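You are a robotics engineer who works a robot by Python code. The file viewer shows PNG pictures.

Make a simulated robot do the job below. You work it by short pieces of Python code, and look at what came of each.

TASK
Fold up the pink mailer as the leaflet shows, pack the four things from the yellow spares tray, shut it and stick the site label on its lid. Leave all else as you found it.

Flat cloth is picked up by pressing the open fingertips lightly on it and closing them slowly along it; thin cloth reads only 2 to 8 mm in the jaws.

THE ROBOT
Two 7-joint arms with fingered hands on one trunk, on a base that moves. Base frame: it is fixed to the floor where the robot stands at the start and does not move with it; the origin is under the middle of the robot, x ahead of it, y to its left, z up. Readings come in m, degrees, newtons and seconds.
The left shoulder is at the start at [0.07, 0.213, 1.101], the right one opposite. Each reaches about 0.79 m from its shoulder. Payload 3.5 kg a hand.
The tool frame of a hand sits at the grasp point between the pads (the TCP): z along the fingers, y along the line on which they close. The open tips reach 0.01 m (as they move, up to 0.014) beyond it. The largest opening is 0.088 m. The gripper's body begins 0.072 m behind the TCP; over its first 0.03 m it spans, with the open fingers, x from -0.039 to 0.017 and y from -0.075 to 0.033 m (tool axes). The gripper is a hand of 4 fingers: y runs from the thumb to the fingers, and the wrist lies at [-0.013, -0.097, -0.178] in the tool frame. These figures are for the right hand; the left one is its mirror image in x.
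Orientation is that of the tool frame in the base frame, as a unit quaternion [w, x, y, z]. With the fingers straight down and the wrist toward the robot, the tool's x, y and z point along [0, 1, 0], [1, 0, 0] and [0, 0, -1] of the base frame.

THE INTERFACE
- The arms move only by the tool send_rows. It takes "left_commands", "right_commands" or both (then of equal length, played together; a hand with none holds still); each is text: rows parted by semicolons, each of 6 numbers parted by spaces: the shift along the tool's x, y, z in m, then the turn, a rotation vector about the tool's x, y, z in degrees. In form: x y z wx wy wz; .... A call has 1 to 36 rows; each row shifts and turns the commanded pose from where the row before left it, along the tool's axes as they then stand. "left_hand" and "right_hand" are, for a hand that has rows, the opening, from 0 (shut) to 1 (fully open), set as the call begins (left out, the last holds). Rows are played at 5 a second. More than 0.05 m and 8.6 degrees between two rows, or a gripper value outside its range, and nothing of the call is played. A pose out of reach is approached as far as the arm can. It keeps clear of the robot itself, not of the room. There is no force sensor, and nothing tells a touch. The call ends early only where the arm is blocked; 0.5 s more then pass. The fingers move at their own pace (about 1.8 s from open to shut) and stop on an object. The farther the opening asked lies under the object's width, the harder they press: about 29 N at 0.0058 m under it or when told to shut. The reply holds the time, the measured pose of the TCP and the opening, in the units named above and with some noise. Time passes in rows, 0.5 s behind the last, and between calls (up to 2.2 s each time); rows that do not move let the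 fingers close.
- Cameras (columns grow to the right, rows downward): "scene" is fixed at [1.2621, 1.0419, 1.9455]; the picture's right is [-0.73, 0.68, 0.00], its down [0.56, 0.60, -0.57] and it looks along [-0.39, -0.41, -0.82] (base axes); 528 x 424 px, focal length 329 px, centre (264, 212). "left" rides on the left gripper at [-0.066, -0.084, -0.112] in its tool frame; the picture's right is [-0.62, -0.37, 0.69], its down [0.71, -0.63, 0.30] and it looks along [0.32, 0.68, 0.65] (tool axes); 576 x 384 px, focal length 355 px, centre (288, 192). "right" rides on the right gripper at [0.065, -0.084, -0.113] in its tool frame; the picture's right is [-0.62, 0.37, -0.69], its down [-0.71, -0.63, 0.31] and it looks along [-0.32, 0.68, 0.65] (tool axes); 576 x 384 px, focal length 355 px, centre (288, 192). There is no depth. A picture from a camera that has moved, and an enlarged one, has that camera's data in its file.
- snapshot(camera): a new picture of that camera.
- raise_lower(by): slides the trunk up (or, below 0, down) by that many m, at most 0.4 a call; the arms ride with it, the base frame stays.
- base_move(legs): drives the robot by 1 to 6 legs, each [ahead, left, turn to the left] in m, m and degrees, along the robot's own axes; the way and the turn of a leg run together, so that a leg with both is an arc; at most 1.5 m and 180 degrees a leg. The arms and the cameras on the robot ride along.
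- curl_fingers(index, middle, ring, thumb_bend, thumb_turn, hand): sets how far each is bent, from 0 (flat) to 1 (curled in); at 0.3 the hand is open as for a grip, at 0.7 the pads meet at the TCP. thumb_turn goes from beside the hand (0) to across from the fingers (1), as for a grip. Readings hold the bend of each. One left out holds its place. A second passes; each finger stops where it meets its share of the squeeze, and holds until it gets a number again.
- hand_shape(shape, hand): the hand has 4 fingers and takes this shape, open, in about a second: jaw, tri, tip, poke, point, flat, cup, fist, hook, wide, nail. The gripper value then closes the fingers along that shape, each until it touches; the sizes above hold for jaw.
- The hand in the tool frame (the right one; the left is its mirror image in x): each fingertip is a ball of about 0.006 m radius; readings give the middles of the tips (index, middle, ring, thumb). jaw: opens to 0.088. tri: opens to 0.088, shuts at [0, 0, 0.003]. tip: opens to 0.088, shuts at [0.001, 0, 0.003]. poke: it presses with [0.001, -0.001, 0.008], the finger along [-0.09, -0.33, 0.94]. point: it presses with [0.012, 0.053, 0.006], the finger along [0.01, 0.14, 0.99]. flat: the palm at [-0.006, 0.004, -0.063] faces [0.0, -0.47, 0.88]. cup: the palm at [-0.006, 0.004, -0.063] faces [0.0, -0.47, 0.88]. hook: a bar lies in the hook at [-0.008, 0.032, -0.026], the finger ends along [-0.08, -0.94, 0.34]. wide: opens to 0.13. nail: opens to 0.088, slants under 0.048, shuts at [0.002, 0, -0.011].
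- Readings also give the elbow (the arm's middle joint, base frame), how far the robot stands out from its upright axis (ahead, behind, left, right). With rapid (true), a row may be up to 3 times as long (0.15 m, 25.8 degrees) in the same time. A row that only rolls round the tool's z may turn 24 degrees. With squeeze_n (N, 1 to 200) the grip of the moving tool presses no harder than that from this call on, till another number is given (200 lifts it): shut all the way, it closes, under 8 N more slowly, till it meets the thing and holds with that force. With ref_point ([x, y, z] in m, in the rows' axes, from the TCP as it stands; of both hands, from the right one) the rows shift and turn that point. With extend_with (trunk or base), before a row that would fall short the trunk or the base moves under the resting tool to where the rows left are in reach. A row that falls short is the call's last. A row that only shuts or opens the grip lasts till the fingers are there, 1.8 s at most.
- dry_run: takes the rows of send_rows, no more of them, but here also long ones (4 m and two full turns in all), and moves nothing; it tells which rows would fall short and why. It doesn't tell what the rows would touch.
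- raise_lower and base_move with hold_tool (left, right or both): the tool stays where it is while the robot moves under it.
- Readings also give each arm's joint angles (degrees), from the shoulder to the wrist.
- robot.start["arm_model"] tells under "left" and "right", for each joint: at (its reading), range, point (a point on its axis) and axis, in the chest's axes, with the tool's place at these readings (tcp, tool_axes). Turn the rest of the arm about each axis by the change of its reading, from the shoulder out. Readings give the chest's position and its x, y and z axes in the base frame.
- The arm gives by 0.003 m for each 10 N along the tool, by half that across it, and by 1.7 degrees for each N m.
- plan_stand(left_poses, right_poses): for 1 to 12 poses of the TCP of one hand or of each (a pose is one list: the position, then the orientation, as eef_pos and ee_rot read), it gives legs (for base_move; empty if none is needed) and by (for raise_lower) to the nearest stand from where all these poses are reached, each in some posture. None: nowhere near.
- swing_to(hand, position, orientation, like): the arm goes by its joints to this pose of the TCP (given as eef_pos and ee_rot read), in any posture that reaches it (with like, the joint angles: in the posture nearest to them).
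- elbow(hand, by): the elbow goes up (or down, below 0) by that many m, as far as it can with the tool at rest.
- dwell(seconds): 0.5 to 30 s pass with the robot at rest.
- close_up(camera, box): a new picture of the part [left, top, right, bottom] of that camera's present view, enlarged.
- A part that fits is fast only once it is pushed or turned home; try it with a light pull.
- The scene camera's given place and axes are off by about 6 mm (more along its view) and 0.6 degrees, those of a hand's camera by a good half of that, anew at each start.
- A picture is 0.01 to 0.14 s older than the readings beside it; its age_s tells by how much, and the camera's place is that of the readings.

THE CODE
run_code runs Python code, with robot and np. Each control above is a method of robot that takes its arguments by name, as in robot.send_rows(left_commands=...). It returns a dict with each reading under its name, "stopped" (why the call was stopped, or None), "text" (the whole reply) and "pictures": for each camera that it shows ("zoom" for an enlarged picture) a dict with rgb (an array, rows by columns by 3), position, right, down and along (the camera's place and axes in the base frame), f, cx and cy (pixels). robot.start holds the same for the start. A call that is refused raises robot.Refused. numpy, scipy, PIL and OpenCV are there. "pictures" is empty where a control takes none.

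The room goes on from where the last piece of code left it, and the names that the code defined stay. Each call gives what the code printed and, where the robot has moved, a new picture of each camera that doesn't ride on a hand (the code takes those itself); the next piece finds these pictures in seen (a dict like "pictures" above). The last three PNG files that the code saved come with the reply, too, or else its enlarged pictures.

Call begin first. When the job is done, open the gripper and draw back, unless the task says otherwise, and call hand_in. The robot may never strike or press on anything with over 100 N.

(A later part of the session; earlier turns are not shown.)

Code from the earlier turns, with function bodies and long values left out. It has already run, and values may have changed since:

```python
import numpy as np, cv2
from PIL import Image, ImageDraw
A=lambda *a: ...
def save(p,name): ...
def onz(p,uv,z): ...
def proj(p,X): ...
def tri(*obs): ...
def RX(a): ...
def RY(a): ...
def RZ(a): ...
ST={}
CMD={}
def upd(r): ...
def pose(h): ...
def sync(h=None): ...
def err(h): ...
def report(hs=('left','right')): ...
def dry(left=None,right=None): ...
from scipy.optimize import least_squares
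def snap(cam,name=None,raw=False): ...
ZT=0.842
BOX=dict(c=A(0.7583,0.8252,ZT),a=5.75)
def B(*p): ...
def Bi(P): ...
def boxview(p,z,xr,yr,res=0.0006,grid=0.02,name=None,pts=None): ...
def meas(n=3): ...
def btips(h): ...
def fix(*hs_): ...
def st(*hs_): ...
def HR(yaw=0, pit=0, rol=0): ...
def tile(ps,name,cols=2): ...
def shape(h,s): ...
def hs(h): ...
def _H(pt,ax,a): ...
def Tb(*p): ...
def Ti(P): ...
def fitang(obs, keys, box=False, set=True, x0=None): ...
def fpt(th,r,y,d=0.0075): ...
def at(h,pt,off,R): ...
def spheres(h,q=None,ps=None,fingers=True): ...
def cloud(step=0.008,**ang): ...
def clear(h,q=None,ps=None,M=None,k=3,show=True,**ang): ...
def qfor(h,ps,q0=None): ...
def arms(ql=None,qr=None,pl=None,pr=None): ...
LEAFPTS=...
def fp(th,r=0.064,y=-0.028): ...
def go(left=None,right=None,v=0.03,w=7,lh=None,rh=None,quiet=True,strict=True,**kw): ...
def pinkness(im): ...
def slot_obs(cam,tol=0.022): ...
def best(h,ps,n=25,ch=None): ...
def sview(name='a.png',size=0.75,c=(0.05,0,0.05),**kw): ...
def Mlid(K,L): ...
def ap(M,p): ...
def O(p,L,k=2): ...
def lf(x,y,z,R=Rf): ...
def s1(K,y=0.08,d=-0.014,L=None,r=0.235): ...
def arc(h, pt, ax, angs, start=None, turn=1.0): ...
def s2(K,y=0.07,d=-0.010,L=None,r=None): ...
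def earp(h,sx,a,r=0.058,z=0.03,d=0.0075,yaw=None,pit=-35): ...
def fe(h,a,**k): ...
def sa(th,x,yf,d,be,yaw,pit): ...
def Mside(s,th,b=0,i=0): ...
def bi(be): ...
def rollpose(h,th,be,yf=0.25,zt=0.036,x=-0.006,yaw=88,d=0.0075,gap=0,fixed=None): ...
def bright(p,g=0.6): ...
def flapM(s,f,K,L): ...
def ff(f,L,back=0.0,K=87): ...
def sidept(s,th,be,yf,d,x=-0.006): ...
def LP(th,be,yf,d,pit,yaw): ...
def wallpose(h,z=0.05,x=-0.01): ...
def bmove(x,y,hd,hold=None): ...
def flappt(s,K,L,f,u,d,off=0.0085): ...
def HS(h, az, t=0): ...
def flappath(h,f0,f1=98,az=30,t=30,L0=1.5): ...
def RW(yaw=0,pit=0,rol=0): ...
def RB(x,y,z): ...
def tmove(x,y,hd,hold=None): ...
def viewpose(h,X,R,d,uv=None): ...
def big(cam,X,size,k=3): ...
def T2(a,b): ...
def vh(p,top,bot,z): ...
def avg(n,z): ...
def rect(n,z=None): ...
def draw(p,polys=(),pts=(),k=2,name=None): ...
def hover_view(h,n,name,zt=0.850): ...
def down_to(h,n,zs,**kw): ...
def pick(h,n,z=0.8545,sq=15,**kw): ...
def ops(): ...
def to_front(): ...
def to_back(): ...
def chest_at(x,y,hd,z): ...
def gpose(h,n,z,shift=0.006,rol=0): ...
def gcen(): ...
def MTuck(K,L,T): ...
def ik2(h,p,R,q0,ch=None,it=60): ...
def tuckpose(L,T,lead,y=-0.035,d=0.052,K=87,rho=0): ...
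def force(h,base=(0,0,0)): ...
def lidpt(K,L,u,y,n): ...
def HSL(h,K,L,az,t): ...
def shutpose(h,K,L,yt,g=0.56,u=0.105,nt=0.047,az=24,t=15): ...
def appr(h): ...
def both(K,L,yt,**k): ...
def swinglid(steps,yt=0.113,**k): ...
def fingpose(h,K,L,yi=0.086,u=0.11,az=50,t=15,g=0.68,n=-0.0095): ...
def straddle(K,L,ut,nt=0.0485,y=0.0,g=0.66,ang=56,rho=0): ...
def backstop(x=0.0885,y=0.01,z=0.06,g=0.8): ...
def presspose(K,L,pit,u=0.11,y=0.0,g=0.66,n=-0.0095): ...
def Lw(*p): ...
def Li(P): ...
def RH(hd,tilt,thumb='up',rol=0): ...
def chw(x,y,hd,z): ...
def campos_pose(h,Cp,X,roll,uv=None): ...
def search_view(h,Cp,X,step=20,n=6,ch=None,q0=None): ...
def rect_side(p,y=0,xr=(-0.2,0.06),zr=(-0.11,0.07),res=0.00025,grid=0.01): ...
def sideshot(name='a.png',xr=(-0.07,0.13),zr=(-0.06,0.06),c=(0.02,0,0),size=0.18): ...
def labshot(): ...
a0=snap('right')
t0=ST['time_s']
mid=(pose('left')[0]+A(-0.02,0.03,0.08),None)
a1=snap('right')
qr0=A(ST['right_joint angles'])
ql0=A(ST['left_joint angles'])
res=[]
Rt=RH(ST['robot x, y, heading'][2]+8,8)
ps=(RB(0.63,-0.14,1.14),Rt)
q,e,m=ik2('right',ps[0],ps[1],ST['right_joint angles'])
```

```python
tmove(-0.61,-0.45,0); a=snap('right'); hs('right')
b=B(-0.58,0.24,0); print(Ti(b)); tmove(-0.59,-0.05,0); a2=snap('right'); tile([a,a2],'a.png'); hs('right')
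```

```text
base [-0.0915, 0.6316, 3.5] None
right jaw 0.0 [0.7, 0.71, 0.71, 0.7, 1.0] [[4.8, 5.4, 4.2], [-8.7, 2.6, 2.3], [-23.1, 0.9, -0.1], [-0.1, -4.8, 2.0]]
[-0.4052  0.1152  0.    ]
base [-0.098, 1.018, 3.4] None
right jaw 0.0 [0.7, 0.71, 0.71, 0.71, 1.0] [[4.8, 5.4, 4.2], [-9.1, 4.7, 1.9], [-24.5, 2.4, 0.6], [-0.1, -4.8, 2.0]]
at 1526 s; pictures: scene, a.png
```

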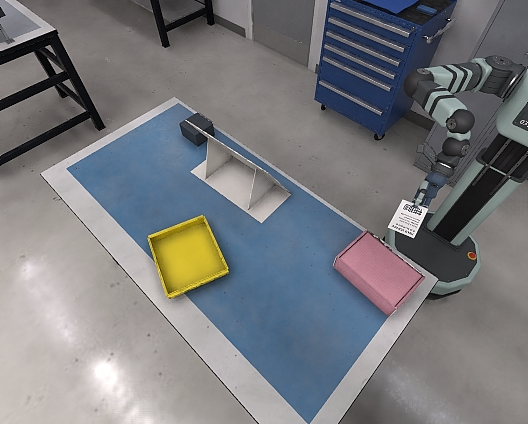

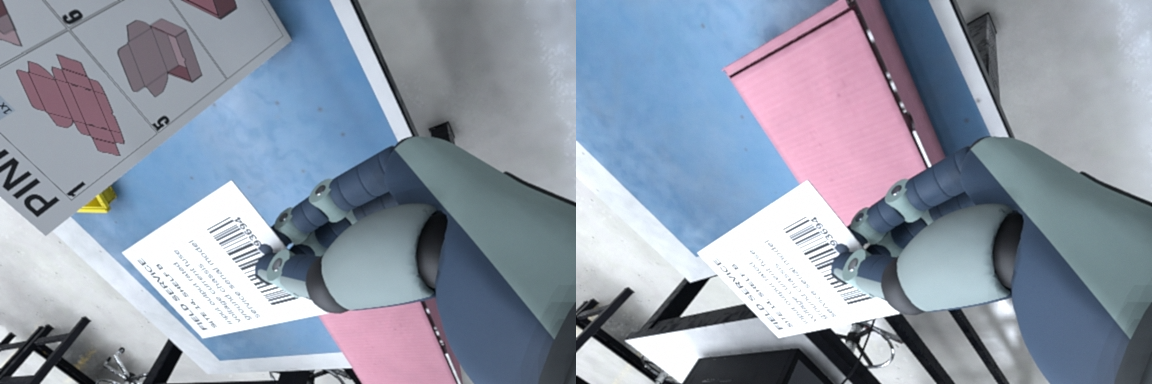

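```python
ps=(B(-0.085,-0.02,0.19),RH(BOX['a'],15))
b=B(-0.58,0.24,0); X0,Y0,H0=ST['robot x, y, heading']; q=A(ST['right_joint angles'])
for t in(0,0.33,0.66,1):
    q,e,m=ik2('right',ps[0],ps[1],q,chw(X0+(b[0]-X0)*t,Y0+(b[1]-Y0)*t,H0+(-26-H0)*t,1.276)); print(np.round(q),round(e,4),round(m))
go(right=[ps],v=0.02,w=4)
bmove(b[0],b[1],-26,hold='right'); st(); hs('right')
a=snap('right'); l=snap('left'); tile([l,a],'a.png')
```

```text
[ 89.  21.  83.  79.  63.  33. 147.] 0.0 21
[ 91.  21.  79.  91.  62.  33. 149.] 0.0 22
[ 94.  22.  76. 100.  58.  32. 147.] 0.0 25
[ 96.  24.  72. 107.  51.  30. 141.] 0.0 31
base [0.0786, 1.2005, -26.3] None
left B [-11.5 220.7 386.4] err [0. 0. 0.] rot [0. 0. 0.] op 0.0449 tips [[4.8, 197.4, 382.3], [15.0, 207.5, 383.1], [25.2, 217.2, 386.7], [-32.5, 241.3, 383.6]] J [165, 22, 8, 109, 9, -21, -31]
right B [-86.3 -25.6 190.7] err [0. 0. 0.] rot [0. 0. 0.] op 0.0 tips [[-83.4, -30.7, 186.3], [-85.0, -17.7, 187.7], [-87.3, -2.3, 188.6], [-82.5, -25.7, 195.6]] J [85, 28, 88, 106, 61, 35, 134]
right jaw 0.0 [0.7, 0.71, 0.71, 0.7, 1.0] [[5.1, 3.5, 3.9], [-7.9, 2.6, 1.9], [-23.3, 2.3, -0.7], [0.1, -5.7, 2.4]]
at 1534 s; pictures: scene, a.png
```

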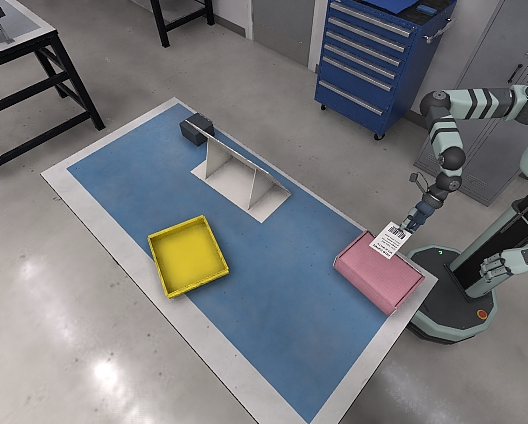

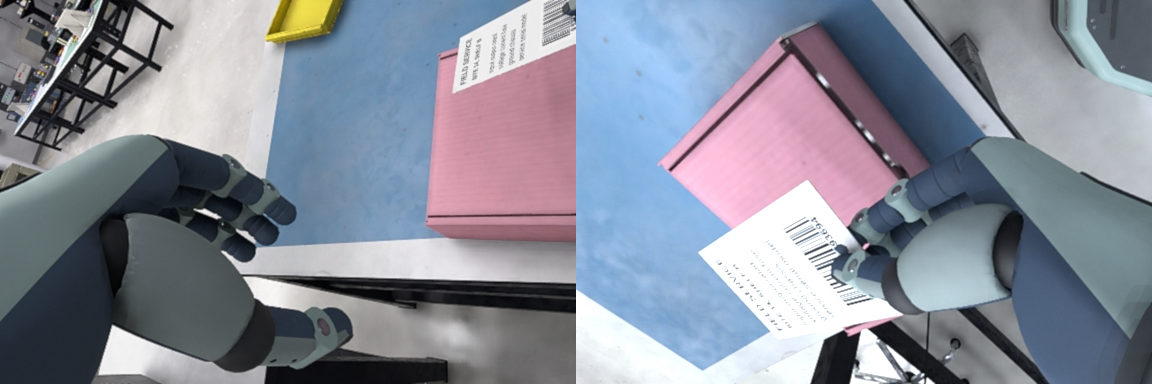

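```python
pr=(B(-0.05,-0.02,0.15),RH(BOX['a'],15))
pl=viewpose('left',B(0,-0.01,0.10),HR(-70,-10),0.36); ql=qfor('left',pl); qr=qfor('right',pr); print(Bi(pl[0]),np.round(ql),np.round(qr)); arms(ql,qr,pl,pr); clear('right',qr,pr)
go(left=[pl],right=[pr],v=0.02,w=5); fix('left','right'); meas(3); st()
L2=big('left',B(0,0,0.1),0.34); R2=big('right',B(0,-0.04,0.11),0.26)
save(L2,'a.png'); save(R2,'b.png')
```

```text
[-0.0028  0.1597  0.2503] [137.  29.  11. 104. -13.  -8. -59.] [ 80.  23.  85.  93.  51.  34. 123.]
arms 182 ('palm', 'J7')
right [('palm', 'F', 66), ('palm', 'T', 73), ('palm', 'L', 73)]
left B [ -3.6 160.1 250.2] err [-0.8  0.4 -0.2] rot [-0.1 -0.3 -0.2] op 0.0449 tips [[1.3, 131.7, 250.9], [14.9, 136.7, 251.8], [27.9, 141.7, 255.6], [-13.3, 186.8, 242.3]] J [138, 28, 10, 105, -14, -8, -59]
right B [-50.3 -21.  151. ] err [-0.3 -1.   1. ] rot [ 0.2  0.3 -0.1] op 0.0 tips [[-47.5, -26.1, 146.6], [-49.2, -13.1, 148.0], [-51.9, 3.6, 150.6], [-46.5, -21.2, 155.9]] J [82, 23, 85, 94, 51, 33, 124]
at 1541 s; pictures: scene, a.png, b.png
```

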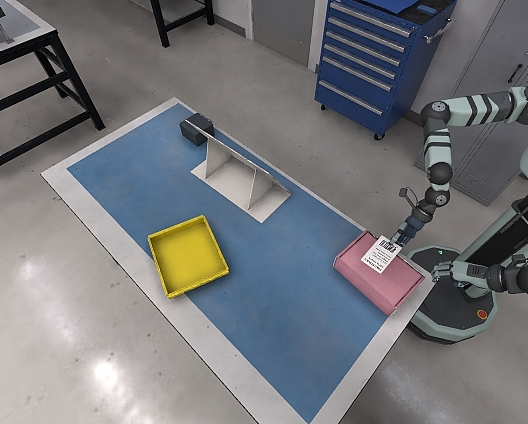

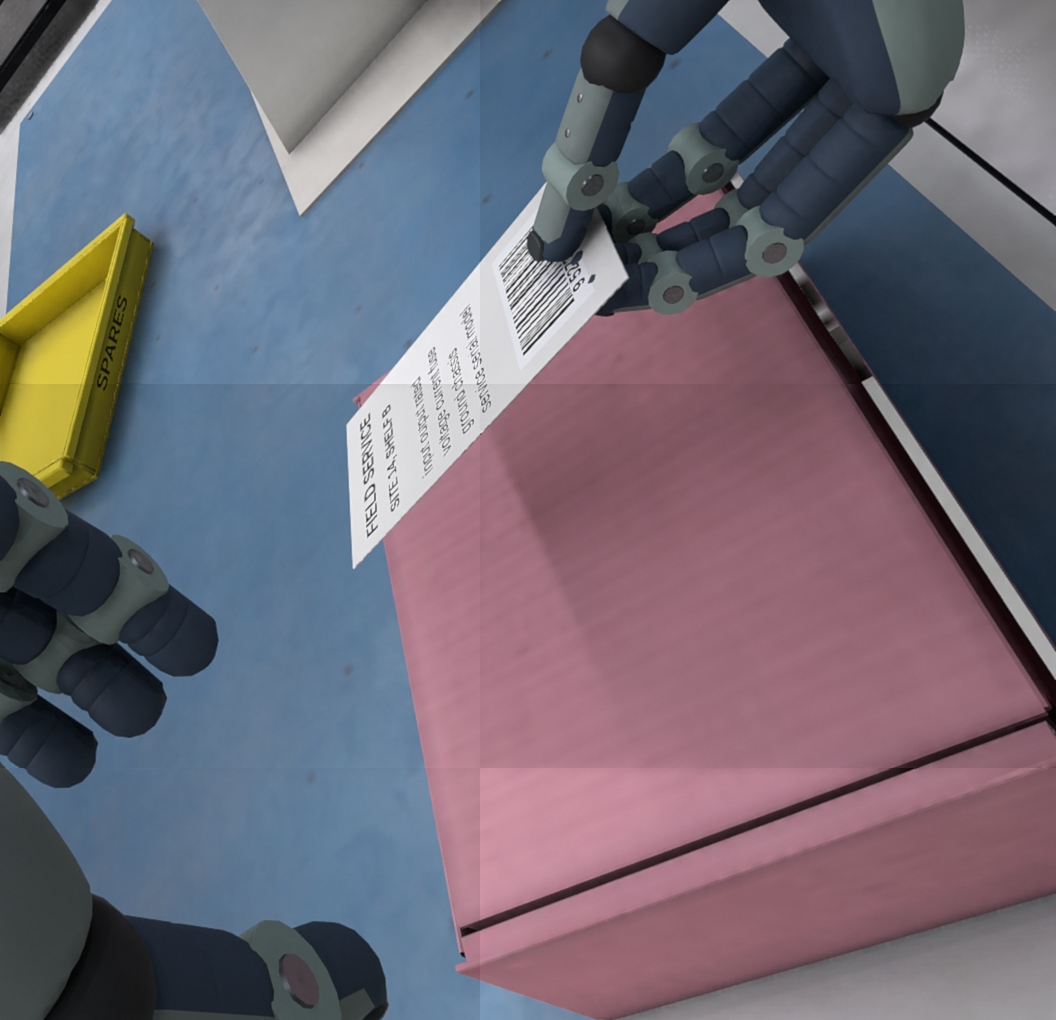

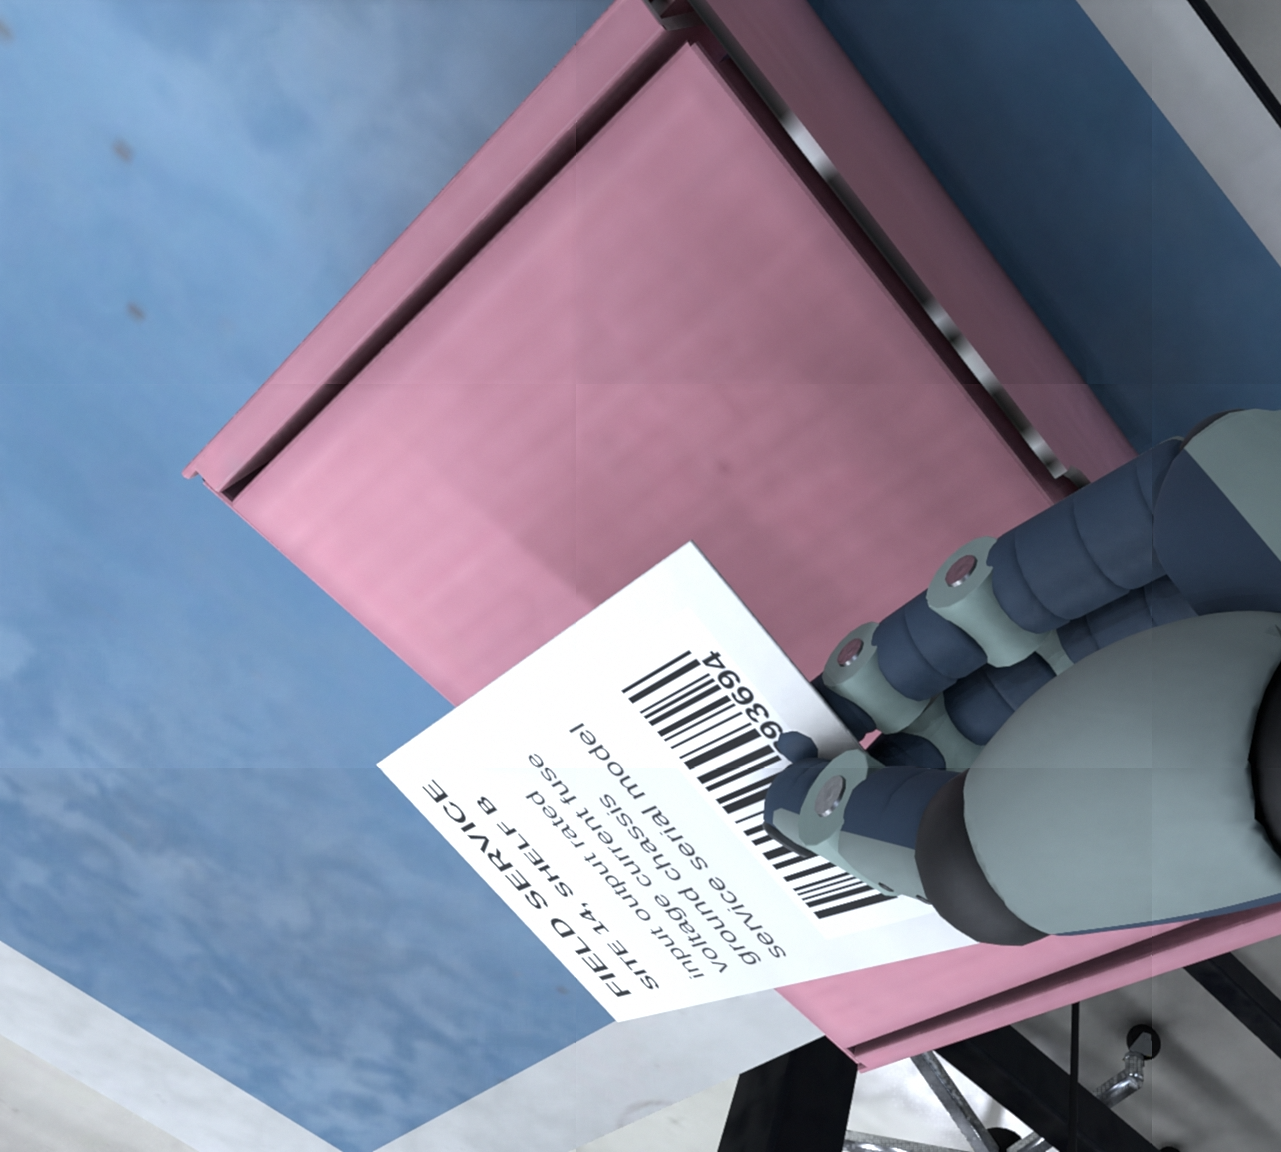

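```python
for k,(a,b) in {'far-left':((354,568),(617,1022)),'far-right':((347,424),(377,765)),'box back-left':((457,968),(861,1070)),'box back-right':((354,401),(184,473)),'lid back-left':((461,931),(848,1050))}.items():
    X,e=tri((L2,a),(R2,b)); print(k,np.round(Bi(X)*1000,1),e)
for p,uv in((L2,(457,968)),(L2,(354,401)),(L2,(461,931)),(L2,(1046,709)),(R2,(184,473)),(R2,(861,1070)),(R2,(690,45)),(R2,(233,501))): print(np.round(Bi(onz(p,uv,ZT+0.079))*1000,1))
CORN={'fl':(0.057,0.0375,0),'fr':(0.057,-0.0375,0),'nl':(-0.057,0.0375,0),'nr':(-0.057,-0.0375,0)}
def fitlab(obs,x0=None):
    def f(x):
        R=RZ(x[5])@RY(x[4])@RX(x[3]); return np.concatenate([(proj(p,B(x[:3]+R@A(CORN[k])))-A(uv))*355/p['f'] for p,k,uv in obs])
    s_=least_squares(f,x0 if x0 is not None else [0,-0.02,0.14,0,10,0],x_scale=[.001]*3+[1]*3); x=s_.x
    print('centre',np.round(x[:3]*1000,1),'roll,pitch,yaw',np.round(x[3:],1),'res',np.round(s_.fun,1)); R=RZ(x[5])@RY(x[4])@RX(x[3])
    for k in CORN: print(' ',k,np.round((x[:3]+R@A(CORN[k]))*1000,1),end='')
    print(); return x
x=fitlab([(L2,'fl',(354,568)),(L2,'fr',(347,424)),(L2,'nl',(629,277)),(R2,'fl',(617,1022)),(R2,'fr',(377,765)),(R2,'nr',(692,541))])
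```

```text
far-left [ 54.8  22.3 133.7] [0.0001, 0.0001]
far-right [ 57.1 -53.5 121.6] [0.0, 0.0]
box back-left [ 82.  125.2  75.5] [0.0006, 0.0006]
box back-right [  85.1 -125.7   74.1] [0.0003, 0.0003]
lid back-left [ 78.7 115.3  75.6] [0.0003, 0.0003]
[ 80.4 126.3  79. ]
[  81.5 -118.8   79. ]
[ 76.8 116.6  79. ]
[-76.1 115.1  79. ]
[  79.9 -124.9   79. ]
[ 77. 121.  79.]
[ -77.5 -113.8   79. ]
[  76.  -113.5   79. ]
centre [  0.2 -19.6 138.9] roll,pitch,yaw [ 9.8 11.3  3.9] res [-0.1 -1.2  0.2  0.6  1.  -0.  -1.3 -0.6  1.   0.6 -0.4  0.5]
  fl [ 54.6  21.2 133.9]  fr [ 57.2 -52.7 121.4]  nl [-56.9  13.5 156.3]  nr [-54.3 -60.4 143.8]
at 1541 s; pictures: none, as the robot has not moved
```

```python
def labmove(x,far,pitch,roll=0,yaw=0):
    # x: measured label pose (box frame); far: wanted middle of the far edge
    Rm=RZ(x[5])@RY(x[4])@RX(x[3]); Rd=RZ(yaw)@RY(pitch)@RX(roll); fm=x[:3]+Rm@A(0.057,0,0)
    D=RZ(BOX['a'])@Rd@Rm.T@RZ(BOX['a']).T; p,R=CMD['right']
    return (B(far)+D@(p-B(fm)),D@R)
pr=labmove(x,(0.057,-0.0194,0.092),14); qr=qfor('right',pr); print(Bi(pr[0]),np.round(qr)); clear('right',qr,pr)
shape('left','poke'); hs('left')
go(right=[pr],v=0.01,w=3); meas(3); st()
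L2=big('left',B(0,-0.01,0.09),0.26); R2=big('right',B(0,-0.04,0.10),0.22)
save(L2,'a.png'); save(R2,'b.png')
```

```text
[-0.0479 -0.0162  0.1187] [ 80.  15.  80.  87.  55.  40. 126.]
right [('palm', 'F', 39), ('palm', 'L', 47), ('palm', 'T', 47)]
left poke 0.0001 [0.66, 0.91, 0.91, 1.0, 0.93] [[-0.8, 5.3, 4.5], [7.4, -2.7, -38.1], [21.0, -6.0, -41.6], [-9.8, 0.9, -31.6]]
left B [ -3.4 160.3 250.1] err [-0.7  0.6 -0.2] rot [-0.1 -0.3 -0.2] op 0.0001 tips [[-5.4, 159.4, 248.7], [-0.6, 172.1, 287.6], [11.3, 180.8, 294.9], [-10.8, 166.4, 284.1]] J [138, 28, 10, 105, -14, -8, -59]
right B [-46.1 -14.9 121.3] err [1.8 1.3 2.5] rot [ 0.2 -0.1 -0. ] op 0.0 tips [[-44.9, -19.9, 117.1], [-45.1, -6.4, 115.1], [-45.7, 6.7, 114.4], [-42.7, -13.9, 124.7]] J [80, 14, 80, 87, 56, 40, 126]
at 1545 s; pictures: scene, a.png, b.png
```

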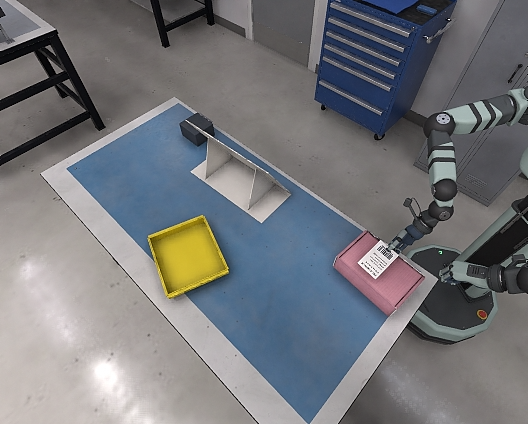

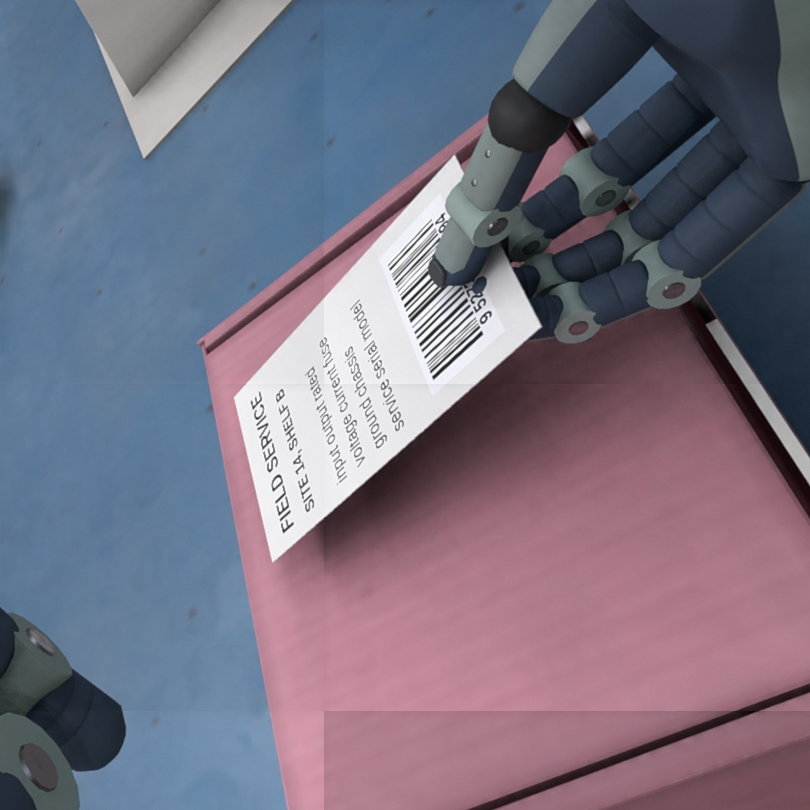

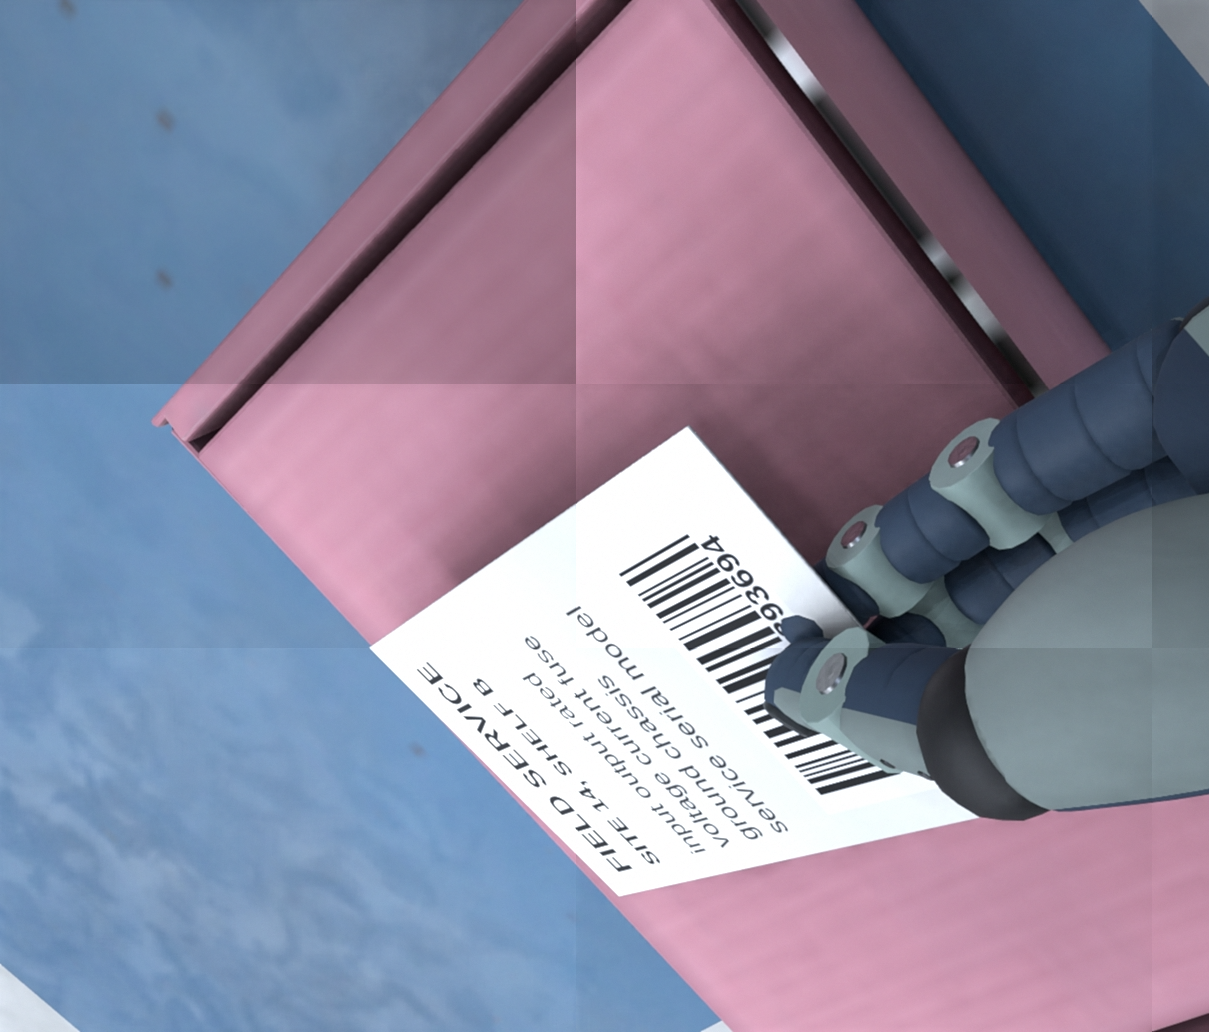

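```python
x=fitlab([(L2,'fl',(273,562)),(L2,'fr',(235,399)),(L2,'nl',(542,327)),(L2,'nr',(456,155)),(R2,'fl',(619,896)),(R2,'fr',(370,648)),(R2,'nr',(689,426))])
for k,(a,b) in {'far-left':((273,562),(619,896)),'far-right':((235,399),(370,648)),'near-right':((456,155),(689,426)),'box back-right':((198,343),(152,420)),'lid back-right':((205,351),(199,453))}.items():
    X,e=tri((L2,a),(R2,b)); print(k,np.round(Bi(X)*1000,1),e)
tile([boxview(p,0.078,(-0.1,0.1),(-0.14,0.14),res=0.0004) for p in(L2,R2)],'a.png')
```

```text
centre [  4.2 -20.7 105.3] roll,pitch,yaw [-2.7 13.2 -0.2] res [-0.4 -1.6 -0.7 -0.5  0.1 -1.   0.1  1.5 -0.7 -1.3  1.4  1.3  0.1  0.3]
  fl [59.4 16.5 90.6]  fr [ 59.9 -58.4  94.1]  nl [-51.6  16.9 116.5]  nr [-51.1 -58.  120. ]
far-left [60.  17.9 90. ] [0.0003, 0.0003]
far-right [ 60.8 -59.3  92.7] [0.0007, 0.0007]
near-right [-51.9 -58.2 121.3] [0.0, 0.0]
box back-right [  86.5 -128.4   73.1] [0.0009, 0.0009]
lid back-right [  80.9 -116.1   75.6] [0.0001, 0.0001]
at 1545 s; pictures: a.png
```

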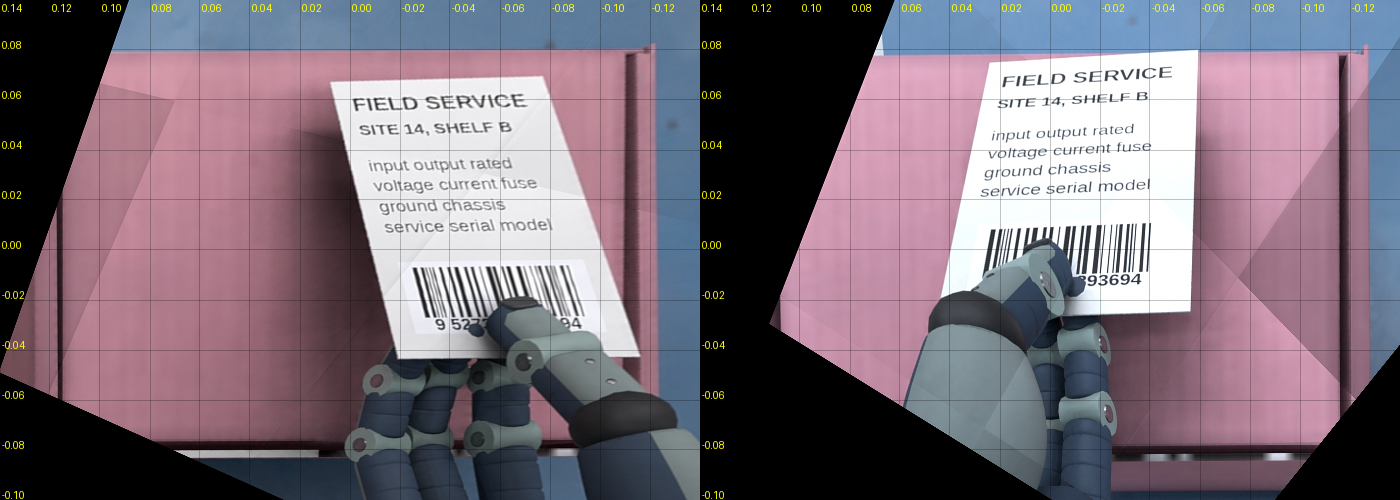

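```python
pr=labmove(x,(0.0555,-0.0185,0.084),17,roll=-0.4); qr=qfor('right',pr); print(Bi(pr[0]),np.round(qr)); clear('right',qr,pr)
PK=A(-0.0008,0.0053,0.0045); RL=HR(-80,-18)
def pk(x,y,z,R=None): return at('left',(x,y,z),PK,RL if R is None else R)
for z in(0.125,0.085):
    pl=pk(0.047,-0.019,z); ql=qfor('left',pl); print(np.round(ql)); arms(ql,qr,pl,pr); clear('left',ql,pl)
go(right=[pr],v=0.005,w=2)
go(left=[pk(0.055,0.06,0.17),pk(0.05,-0.012,0.125)],v=0.02); fix('left'); meas(3); st()
L2=big('left',B(0.02,-0.02,0.09),0.16); R2=big('right',B(0.0,-0.04,0.09),0.2)
save(L2,'a.png'); save(R2,'b.png')
```

```text
[-0.05   -0.0142  0.1177] [ 80.  14.  82.  84.  59.  35. 127.]
right [('palm', 'F', 44), ('palm', 'L', 51), ('palm', 'T', 51)]
[ 92.   9.  28.  49. -23. -18. -57.]
arms 72 ('cam', 'flange')
left [('thenar', 'L', 80), ('thenar', 'K', 89), ('palm', 'L', 99)]
[ 84.   7.  29.  40. -25. -20. -58.]
arms 75 ('cam', 'palm')
left [('thenar', 'L', 40), ('thenar', 'K', 55), ('palm', 'L', 59)]
left B [ 49.6  -5.9 127.4] err [-0.  -0.4 -0.2] rot [-0.1 -0.1 -0.3] op 0.0001 tips [[47.6, -6.6, 126.1], [53.8, 10.2, 163.2], [66.9, 17.7, 169.7], [42.8, 5.9, 159.9]] J [93, 10, 27, 51, -24, -18, -57]
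right B [-48.6 -14.2 119.6] err [1.4 0.  1.9] rot [ 0.1  0.2 -0.1] op 0.0 tips [[-46.3, -19.4, 115.0], [-47.8, -5.1, 113.6], [-48.5, 7.6, 113.6], [-44.0, -13.6, 124.9]] J [81, 14, 82, 85, 60, 35, 128]
at 1552 s; pictures: scene, a.png, b.png
```

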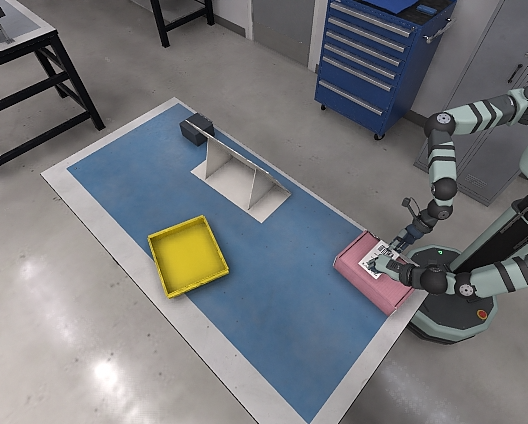

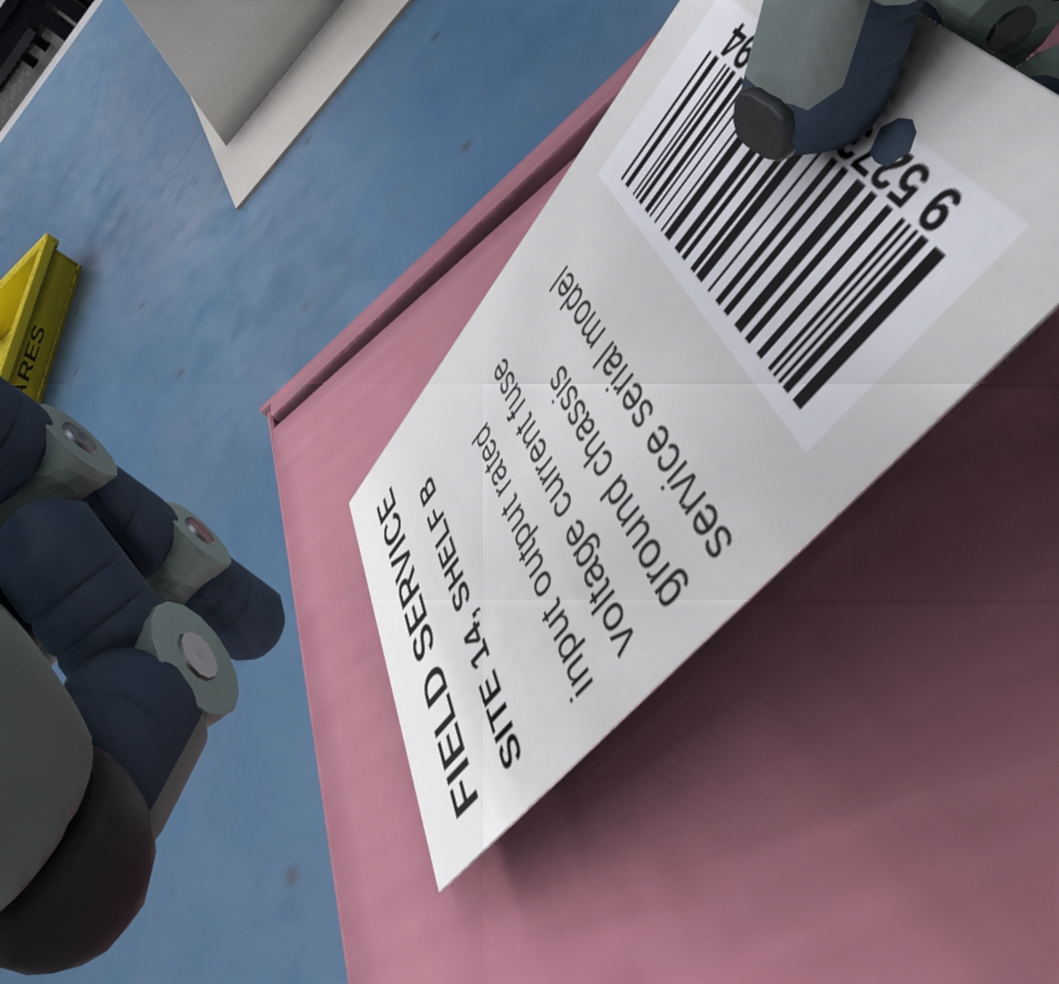

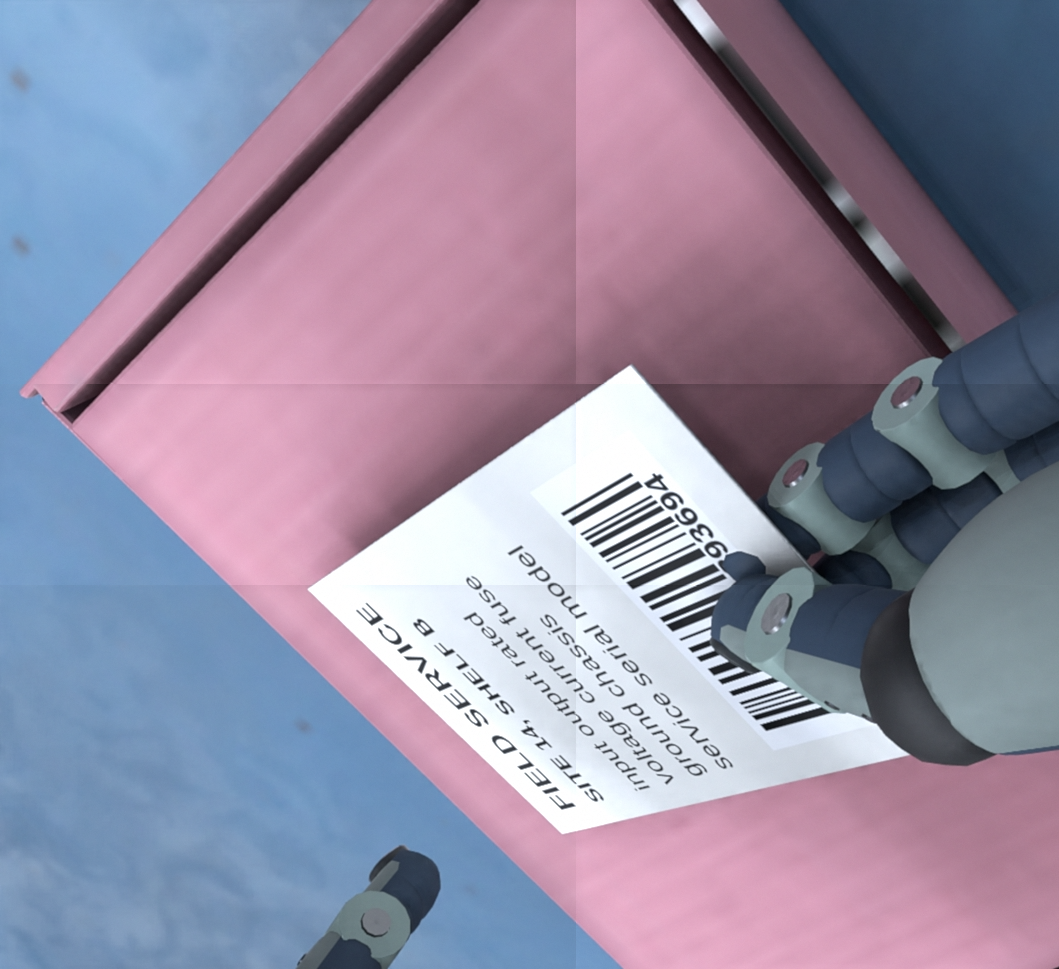

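```python
for k,(a,b) in {'far-left':((439,891),(562,834)),'far-right':((349,504),(308,589)),'lid back-right':((274,424),(73,423)),'tip':((249,624),(409,880))}.items():
    X,e=tri((L2,a),(R2,b)); print(k,np.round(Bi(X)*1000,1),e)
# back edge of the lid as a line seen by both cameras
for z in(0.074,0.077,0.080):
    print(z,[np.round(Bi(onz(L2,uv,ZT+z))[:2]*1000,1).tolist() for uv in((276,470),(312,740),(347,975))],[np.round(Bi(onz(R2,uv,ZT+z))[:2]*1000,1).tolist() for uv in((100,452),(350,700),(615,962))])
x=fitlab([(L2,'fl',(439,891)),(L2,'fr',(349,504)),(R2,'fl',(562,834)),(R2,'fr',(308,589)),(R2,'nr',(631,365))])
```

```text
far-left [53.6 19.9 86.2] [0.0006, 0.0006]
far-right [ 54.3 -57.1  87.2] [0.0004, 0.0004]
lid back-right [  79.9 -115.1   76.7] [0.0004, 0.0004]
tip [ 49.5  -5.7 122.2] [0.0005, 0.0005]
0.074 [[84.3, -103.4], [84.7, -26.5], [84.2, 16.6]] [[83.0, -107.6], [83.5, -30.1], [83.9, 64.0]]
0.077 [[81.6, -98.9], [82.0, -23.8], [81.5, 18.4]] [[79.5, -106.9], [79.9, -30.7], [80.3, 61.8]]
0.08 [[78.9, -94.4], [79.3, -21.0], [78.8, 20.2]] [[75.9, -106.2], [76.4, -31.3], [76.8, 59.6]]
centre [ -0.7 -18.2 102.6] roll,pitch,yaw [-1.3 16.1 -0.3] res [ 0.8 -1.3  0.8  1.  -1.9 -0.4  0.5  2.1  0.2  0.2]
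  fl [54.  19.1 86. ]  fr [ 54.1 -55.9  87.6]  nl [-55.5  19.6 117.6]  nr [-55.4 -55.4 119.2]
at 1552 s; pictures: none, as the robot has not moved
```

```python
def rshift(h,d,**kw):
    p,R=CMD[h]; return go(**{h:[(p+RZ(BOX['a'])@A(d),R)]},**kw)
p,R=CMD['right']; D=RZ(BOX['a'])@RX(0.8)@RZ(BOX['a']).T; c_=B(0.054,-0.018,0.0867)
go(right=[(c_+D@(p-c_)+RZ(BOX['a'])@A(0.0035,-0.0007,-0.004),D@R)],v=0.003)
rshift('right',(0,0,-0.0055),v=0.002); meas(3); st('right')
L2=big('left',B(0.02,-0.02,0.09),0.16); R2=big('right',B(0.0,-0.04,0.09),0.2)
save(L2,'a.png'); save(R2,'b.png')
```

```text
right B [-45.7 -16.4 109.6] err [ 0.8 -1.   1.3] rot [-0.   0.3 -0.1] op 0.0 tips [[-43.7, -22.0, 104.9], [-45.1, -7.4, 104.1], [-46.2, 5.8, 104.4], [-41.0, -15.8, 114.8]] J [80, 13, 82, 83, 57, 35, 126]
at 1555 s; pictures: scene, a.png, b.png
```

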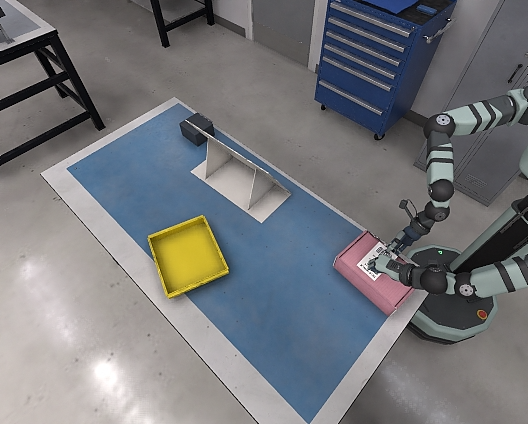

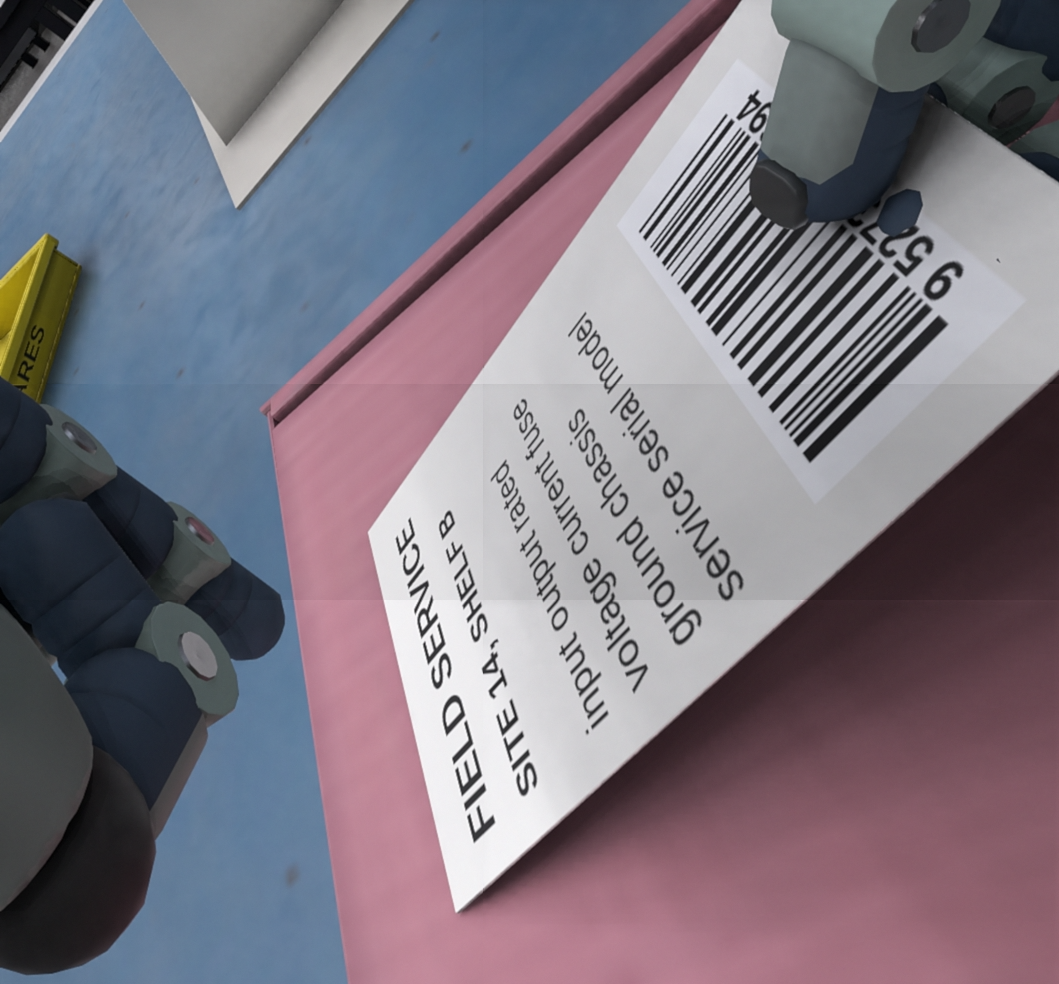

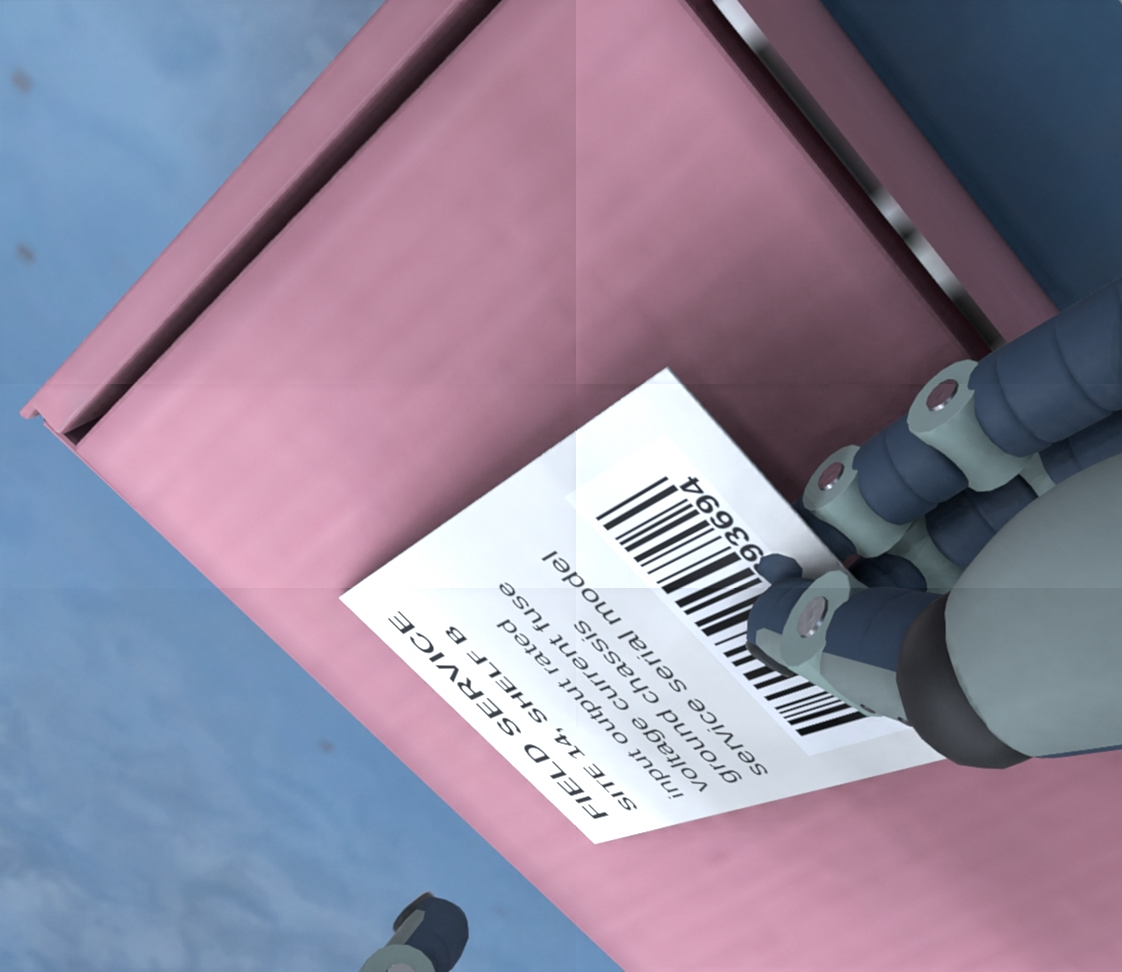

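```python
for k,(a,b) in {'far-left':((456,912),(595,843)),'far-right':((368,532),(339,598)),'lid back-right':((274,424),(77,445))}.items():
    X,e=tri((L2,a),(R2,b)); print(k,np.round(Bi(X)*1000,1),e)
tile([boxview(p,0.078,(-0.1,0.1),(-0.14,0.14),res=0.0004) for p in(L2,R2)],'a.png')
```

```text
far-left [58.1 18.3 77.1] [0.0007, 0.0007]
far-right [ 58.4 -58.6  77.7] [0.0003, 0.0003]
lid back-right [  80.1 -115.3   76.5] [0.0004, 0.0004]
at 1555 s; pictures: a.png
```

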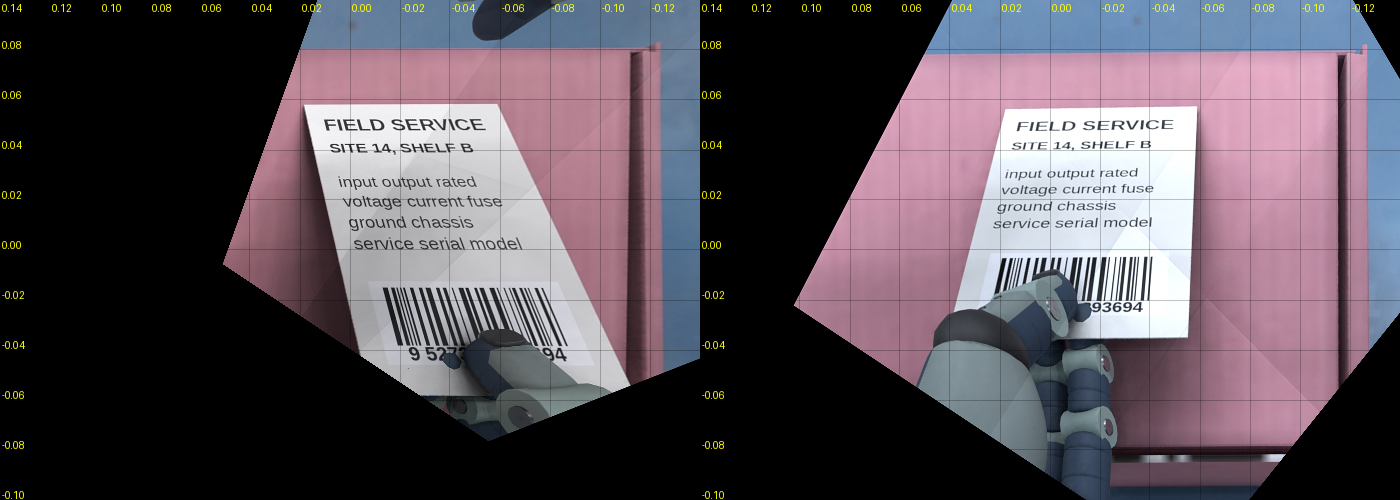

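```python
go(left=[pk(0.047,-0.019,0.10)],v=0.01); fix('left'); meas(3); st('left')
for z in(0.093,0.090,0.088,0.086,0.0845):
    go(left=[pk(0.047,-0.019,z)],v=0.002); meas(2); e=err('left'); print(z,'tip',btips('left')[0],'err',np.round(e[0]@RZ(BOX['a'])*1000,1),np.round(e[1],1),ST['left_bend'],np.round(A(ST['left_fingertips'][0])*1000,1))
L2=big('left',B(0.02,-0.02,0.085),0.14); R2=big('right',B(0.0,-0.04,0.09),0.2)
save(L2,'a.png'); save(R2,'b.png'); st('right')
```

```text
left B [ 45.  -12.5 102.2] err [-1.7 -0.  -0.4] rot [-0.  -0.1  0.3] op 0.0001 tips [[43.0, -13.2, 100.9], [49.0, 3.6, 138.0], [62.1, 11.2, 144.6], [38.0, -0.8, 134.8]] J [89, 8, 27, 47, -24, -17, -57]
0.093 tip [ 43.6 -11.8  94.5] err [-1.   1.4  0.3] [-0.  -0.1  0.3] [0.71, 0.93, 0.95, 1.0, 1.0] [-2.1 -0.1  1.4]
0.09 tip [ 42.8 -13.2  90.3] err [-1.8 -0.  -0.9] [-0.  -0.1  0.3] [0.71, 0.93, 0.95, 1.0, 1.0] [-2.1 -0.1  1.4]
0.088 tip [ 43.4 -14.6  88.1] err [-1.6  0.3  0.8] [-0.  -0.1  0.3] [0.71, 0.93, 0.95, 1.0, 1.0] [-2.1  0.9  3.8]
0.086 tip [ 43.8 -13.9  88.8] err [-0.9 -0.2  1.9] [0.1 0.  0.3] [0.71, 0.93, 0.95, 1.0, 1.0] [-2.2  0.2  1.8]
0.0845 tip [ 43.9 -11.5  89.1] err [ 0.5 -0.4  4.1] [-0.1 -0.2  0.3] [0.73, 0.93, 0.95, 1.0, 1.0] [-3.  -2.5  1.4]
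right B [-46.2 -16.3 109.7] err [ 0.3 -1.   1.4] rot [-0.1  0.2 -0.2] op 0.0 tips [[-45.6, -21.6, 105.6], [-45.4, -6.9, 105.0], [-46.4, 6.5, 106.6], [-41.5, -15.7, 114.9]] J [80, 13, 82, 83, 57, 35, 126]
at 1569 s; pictures: scene, a.png, b.png
```

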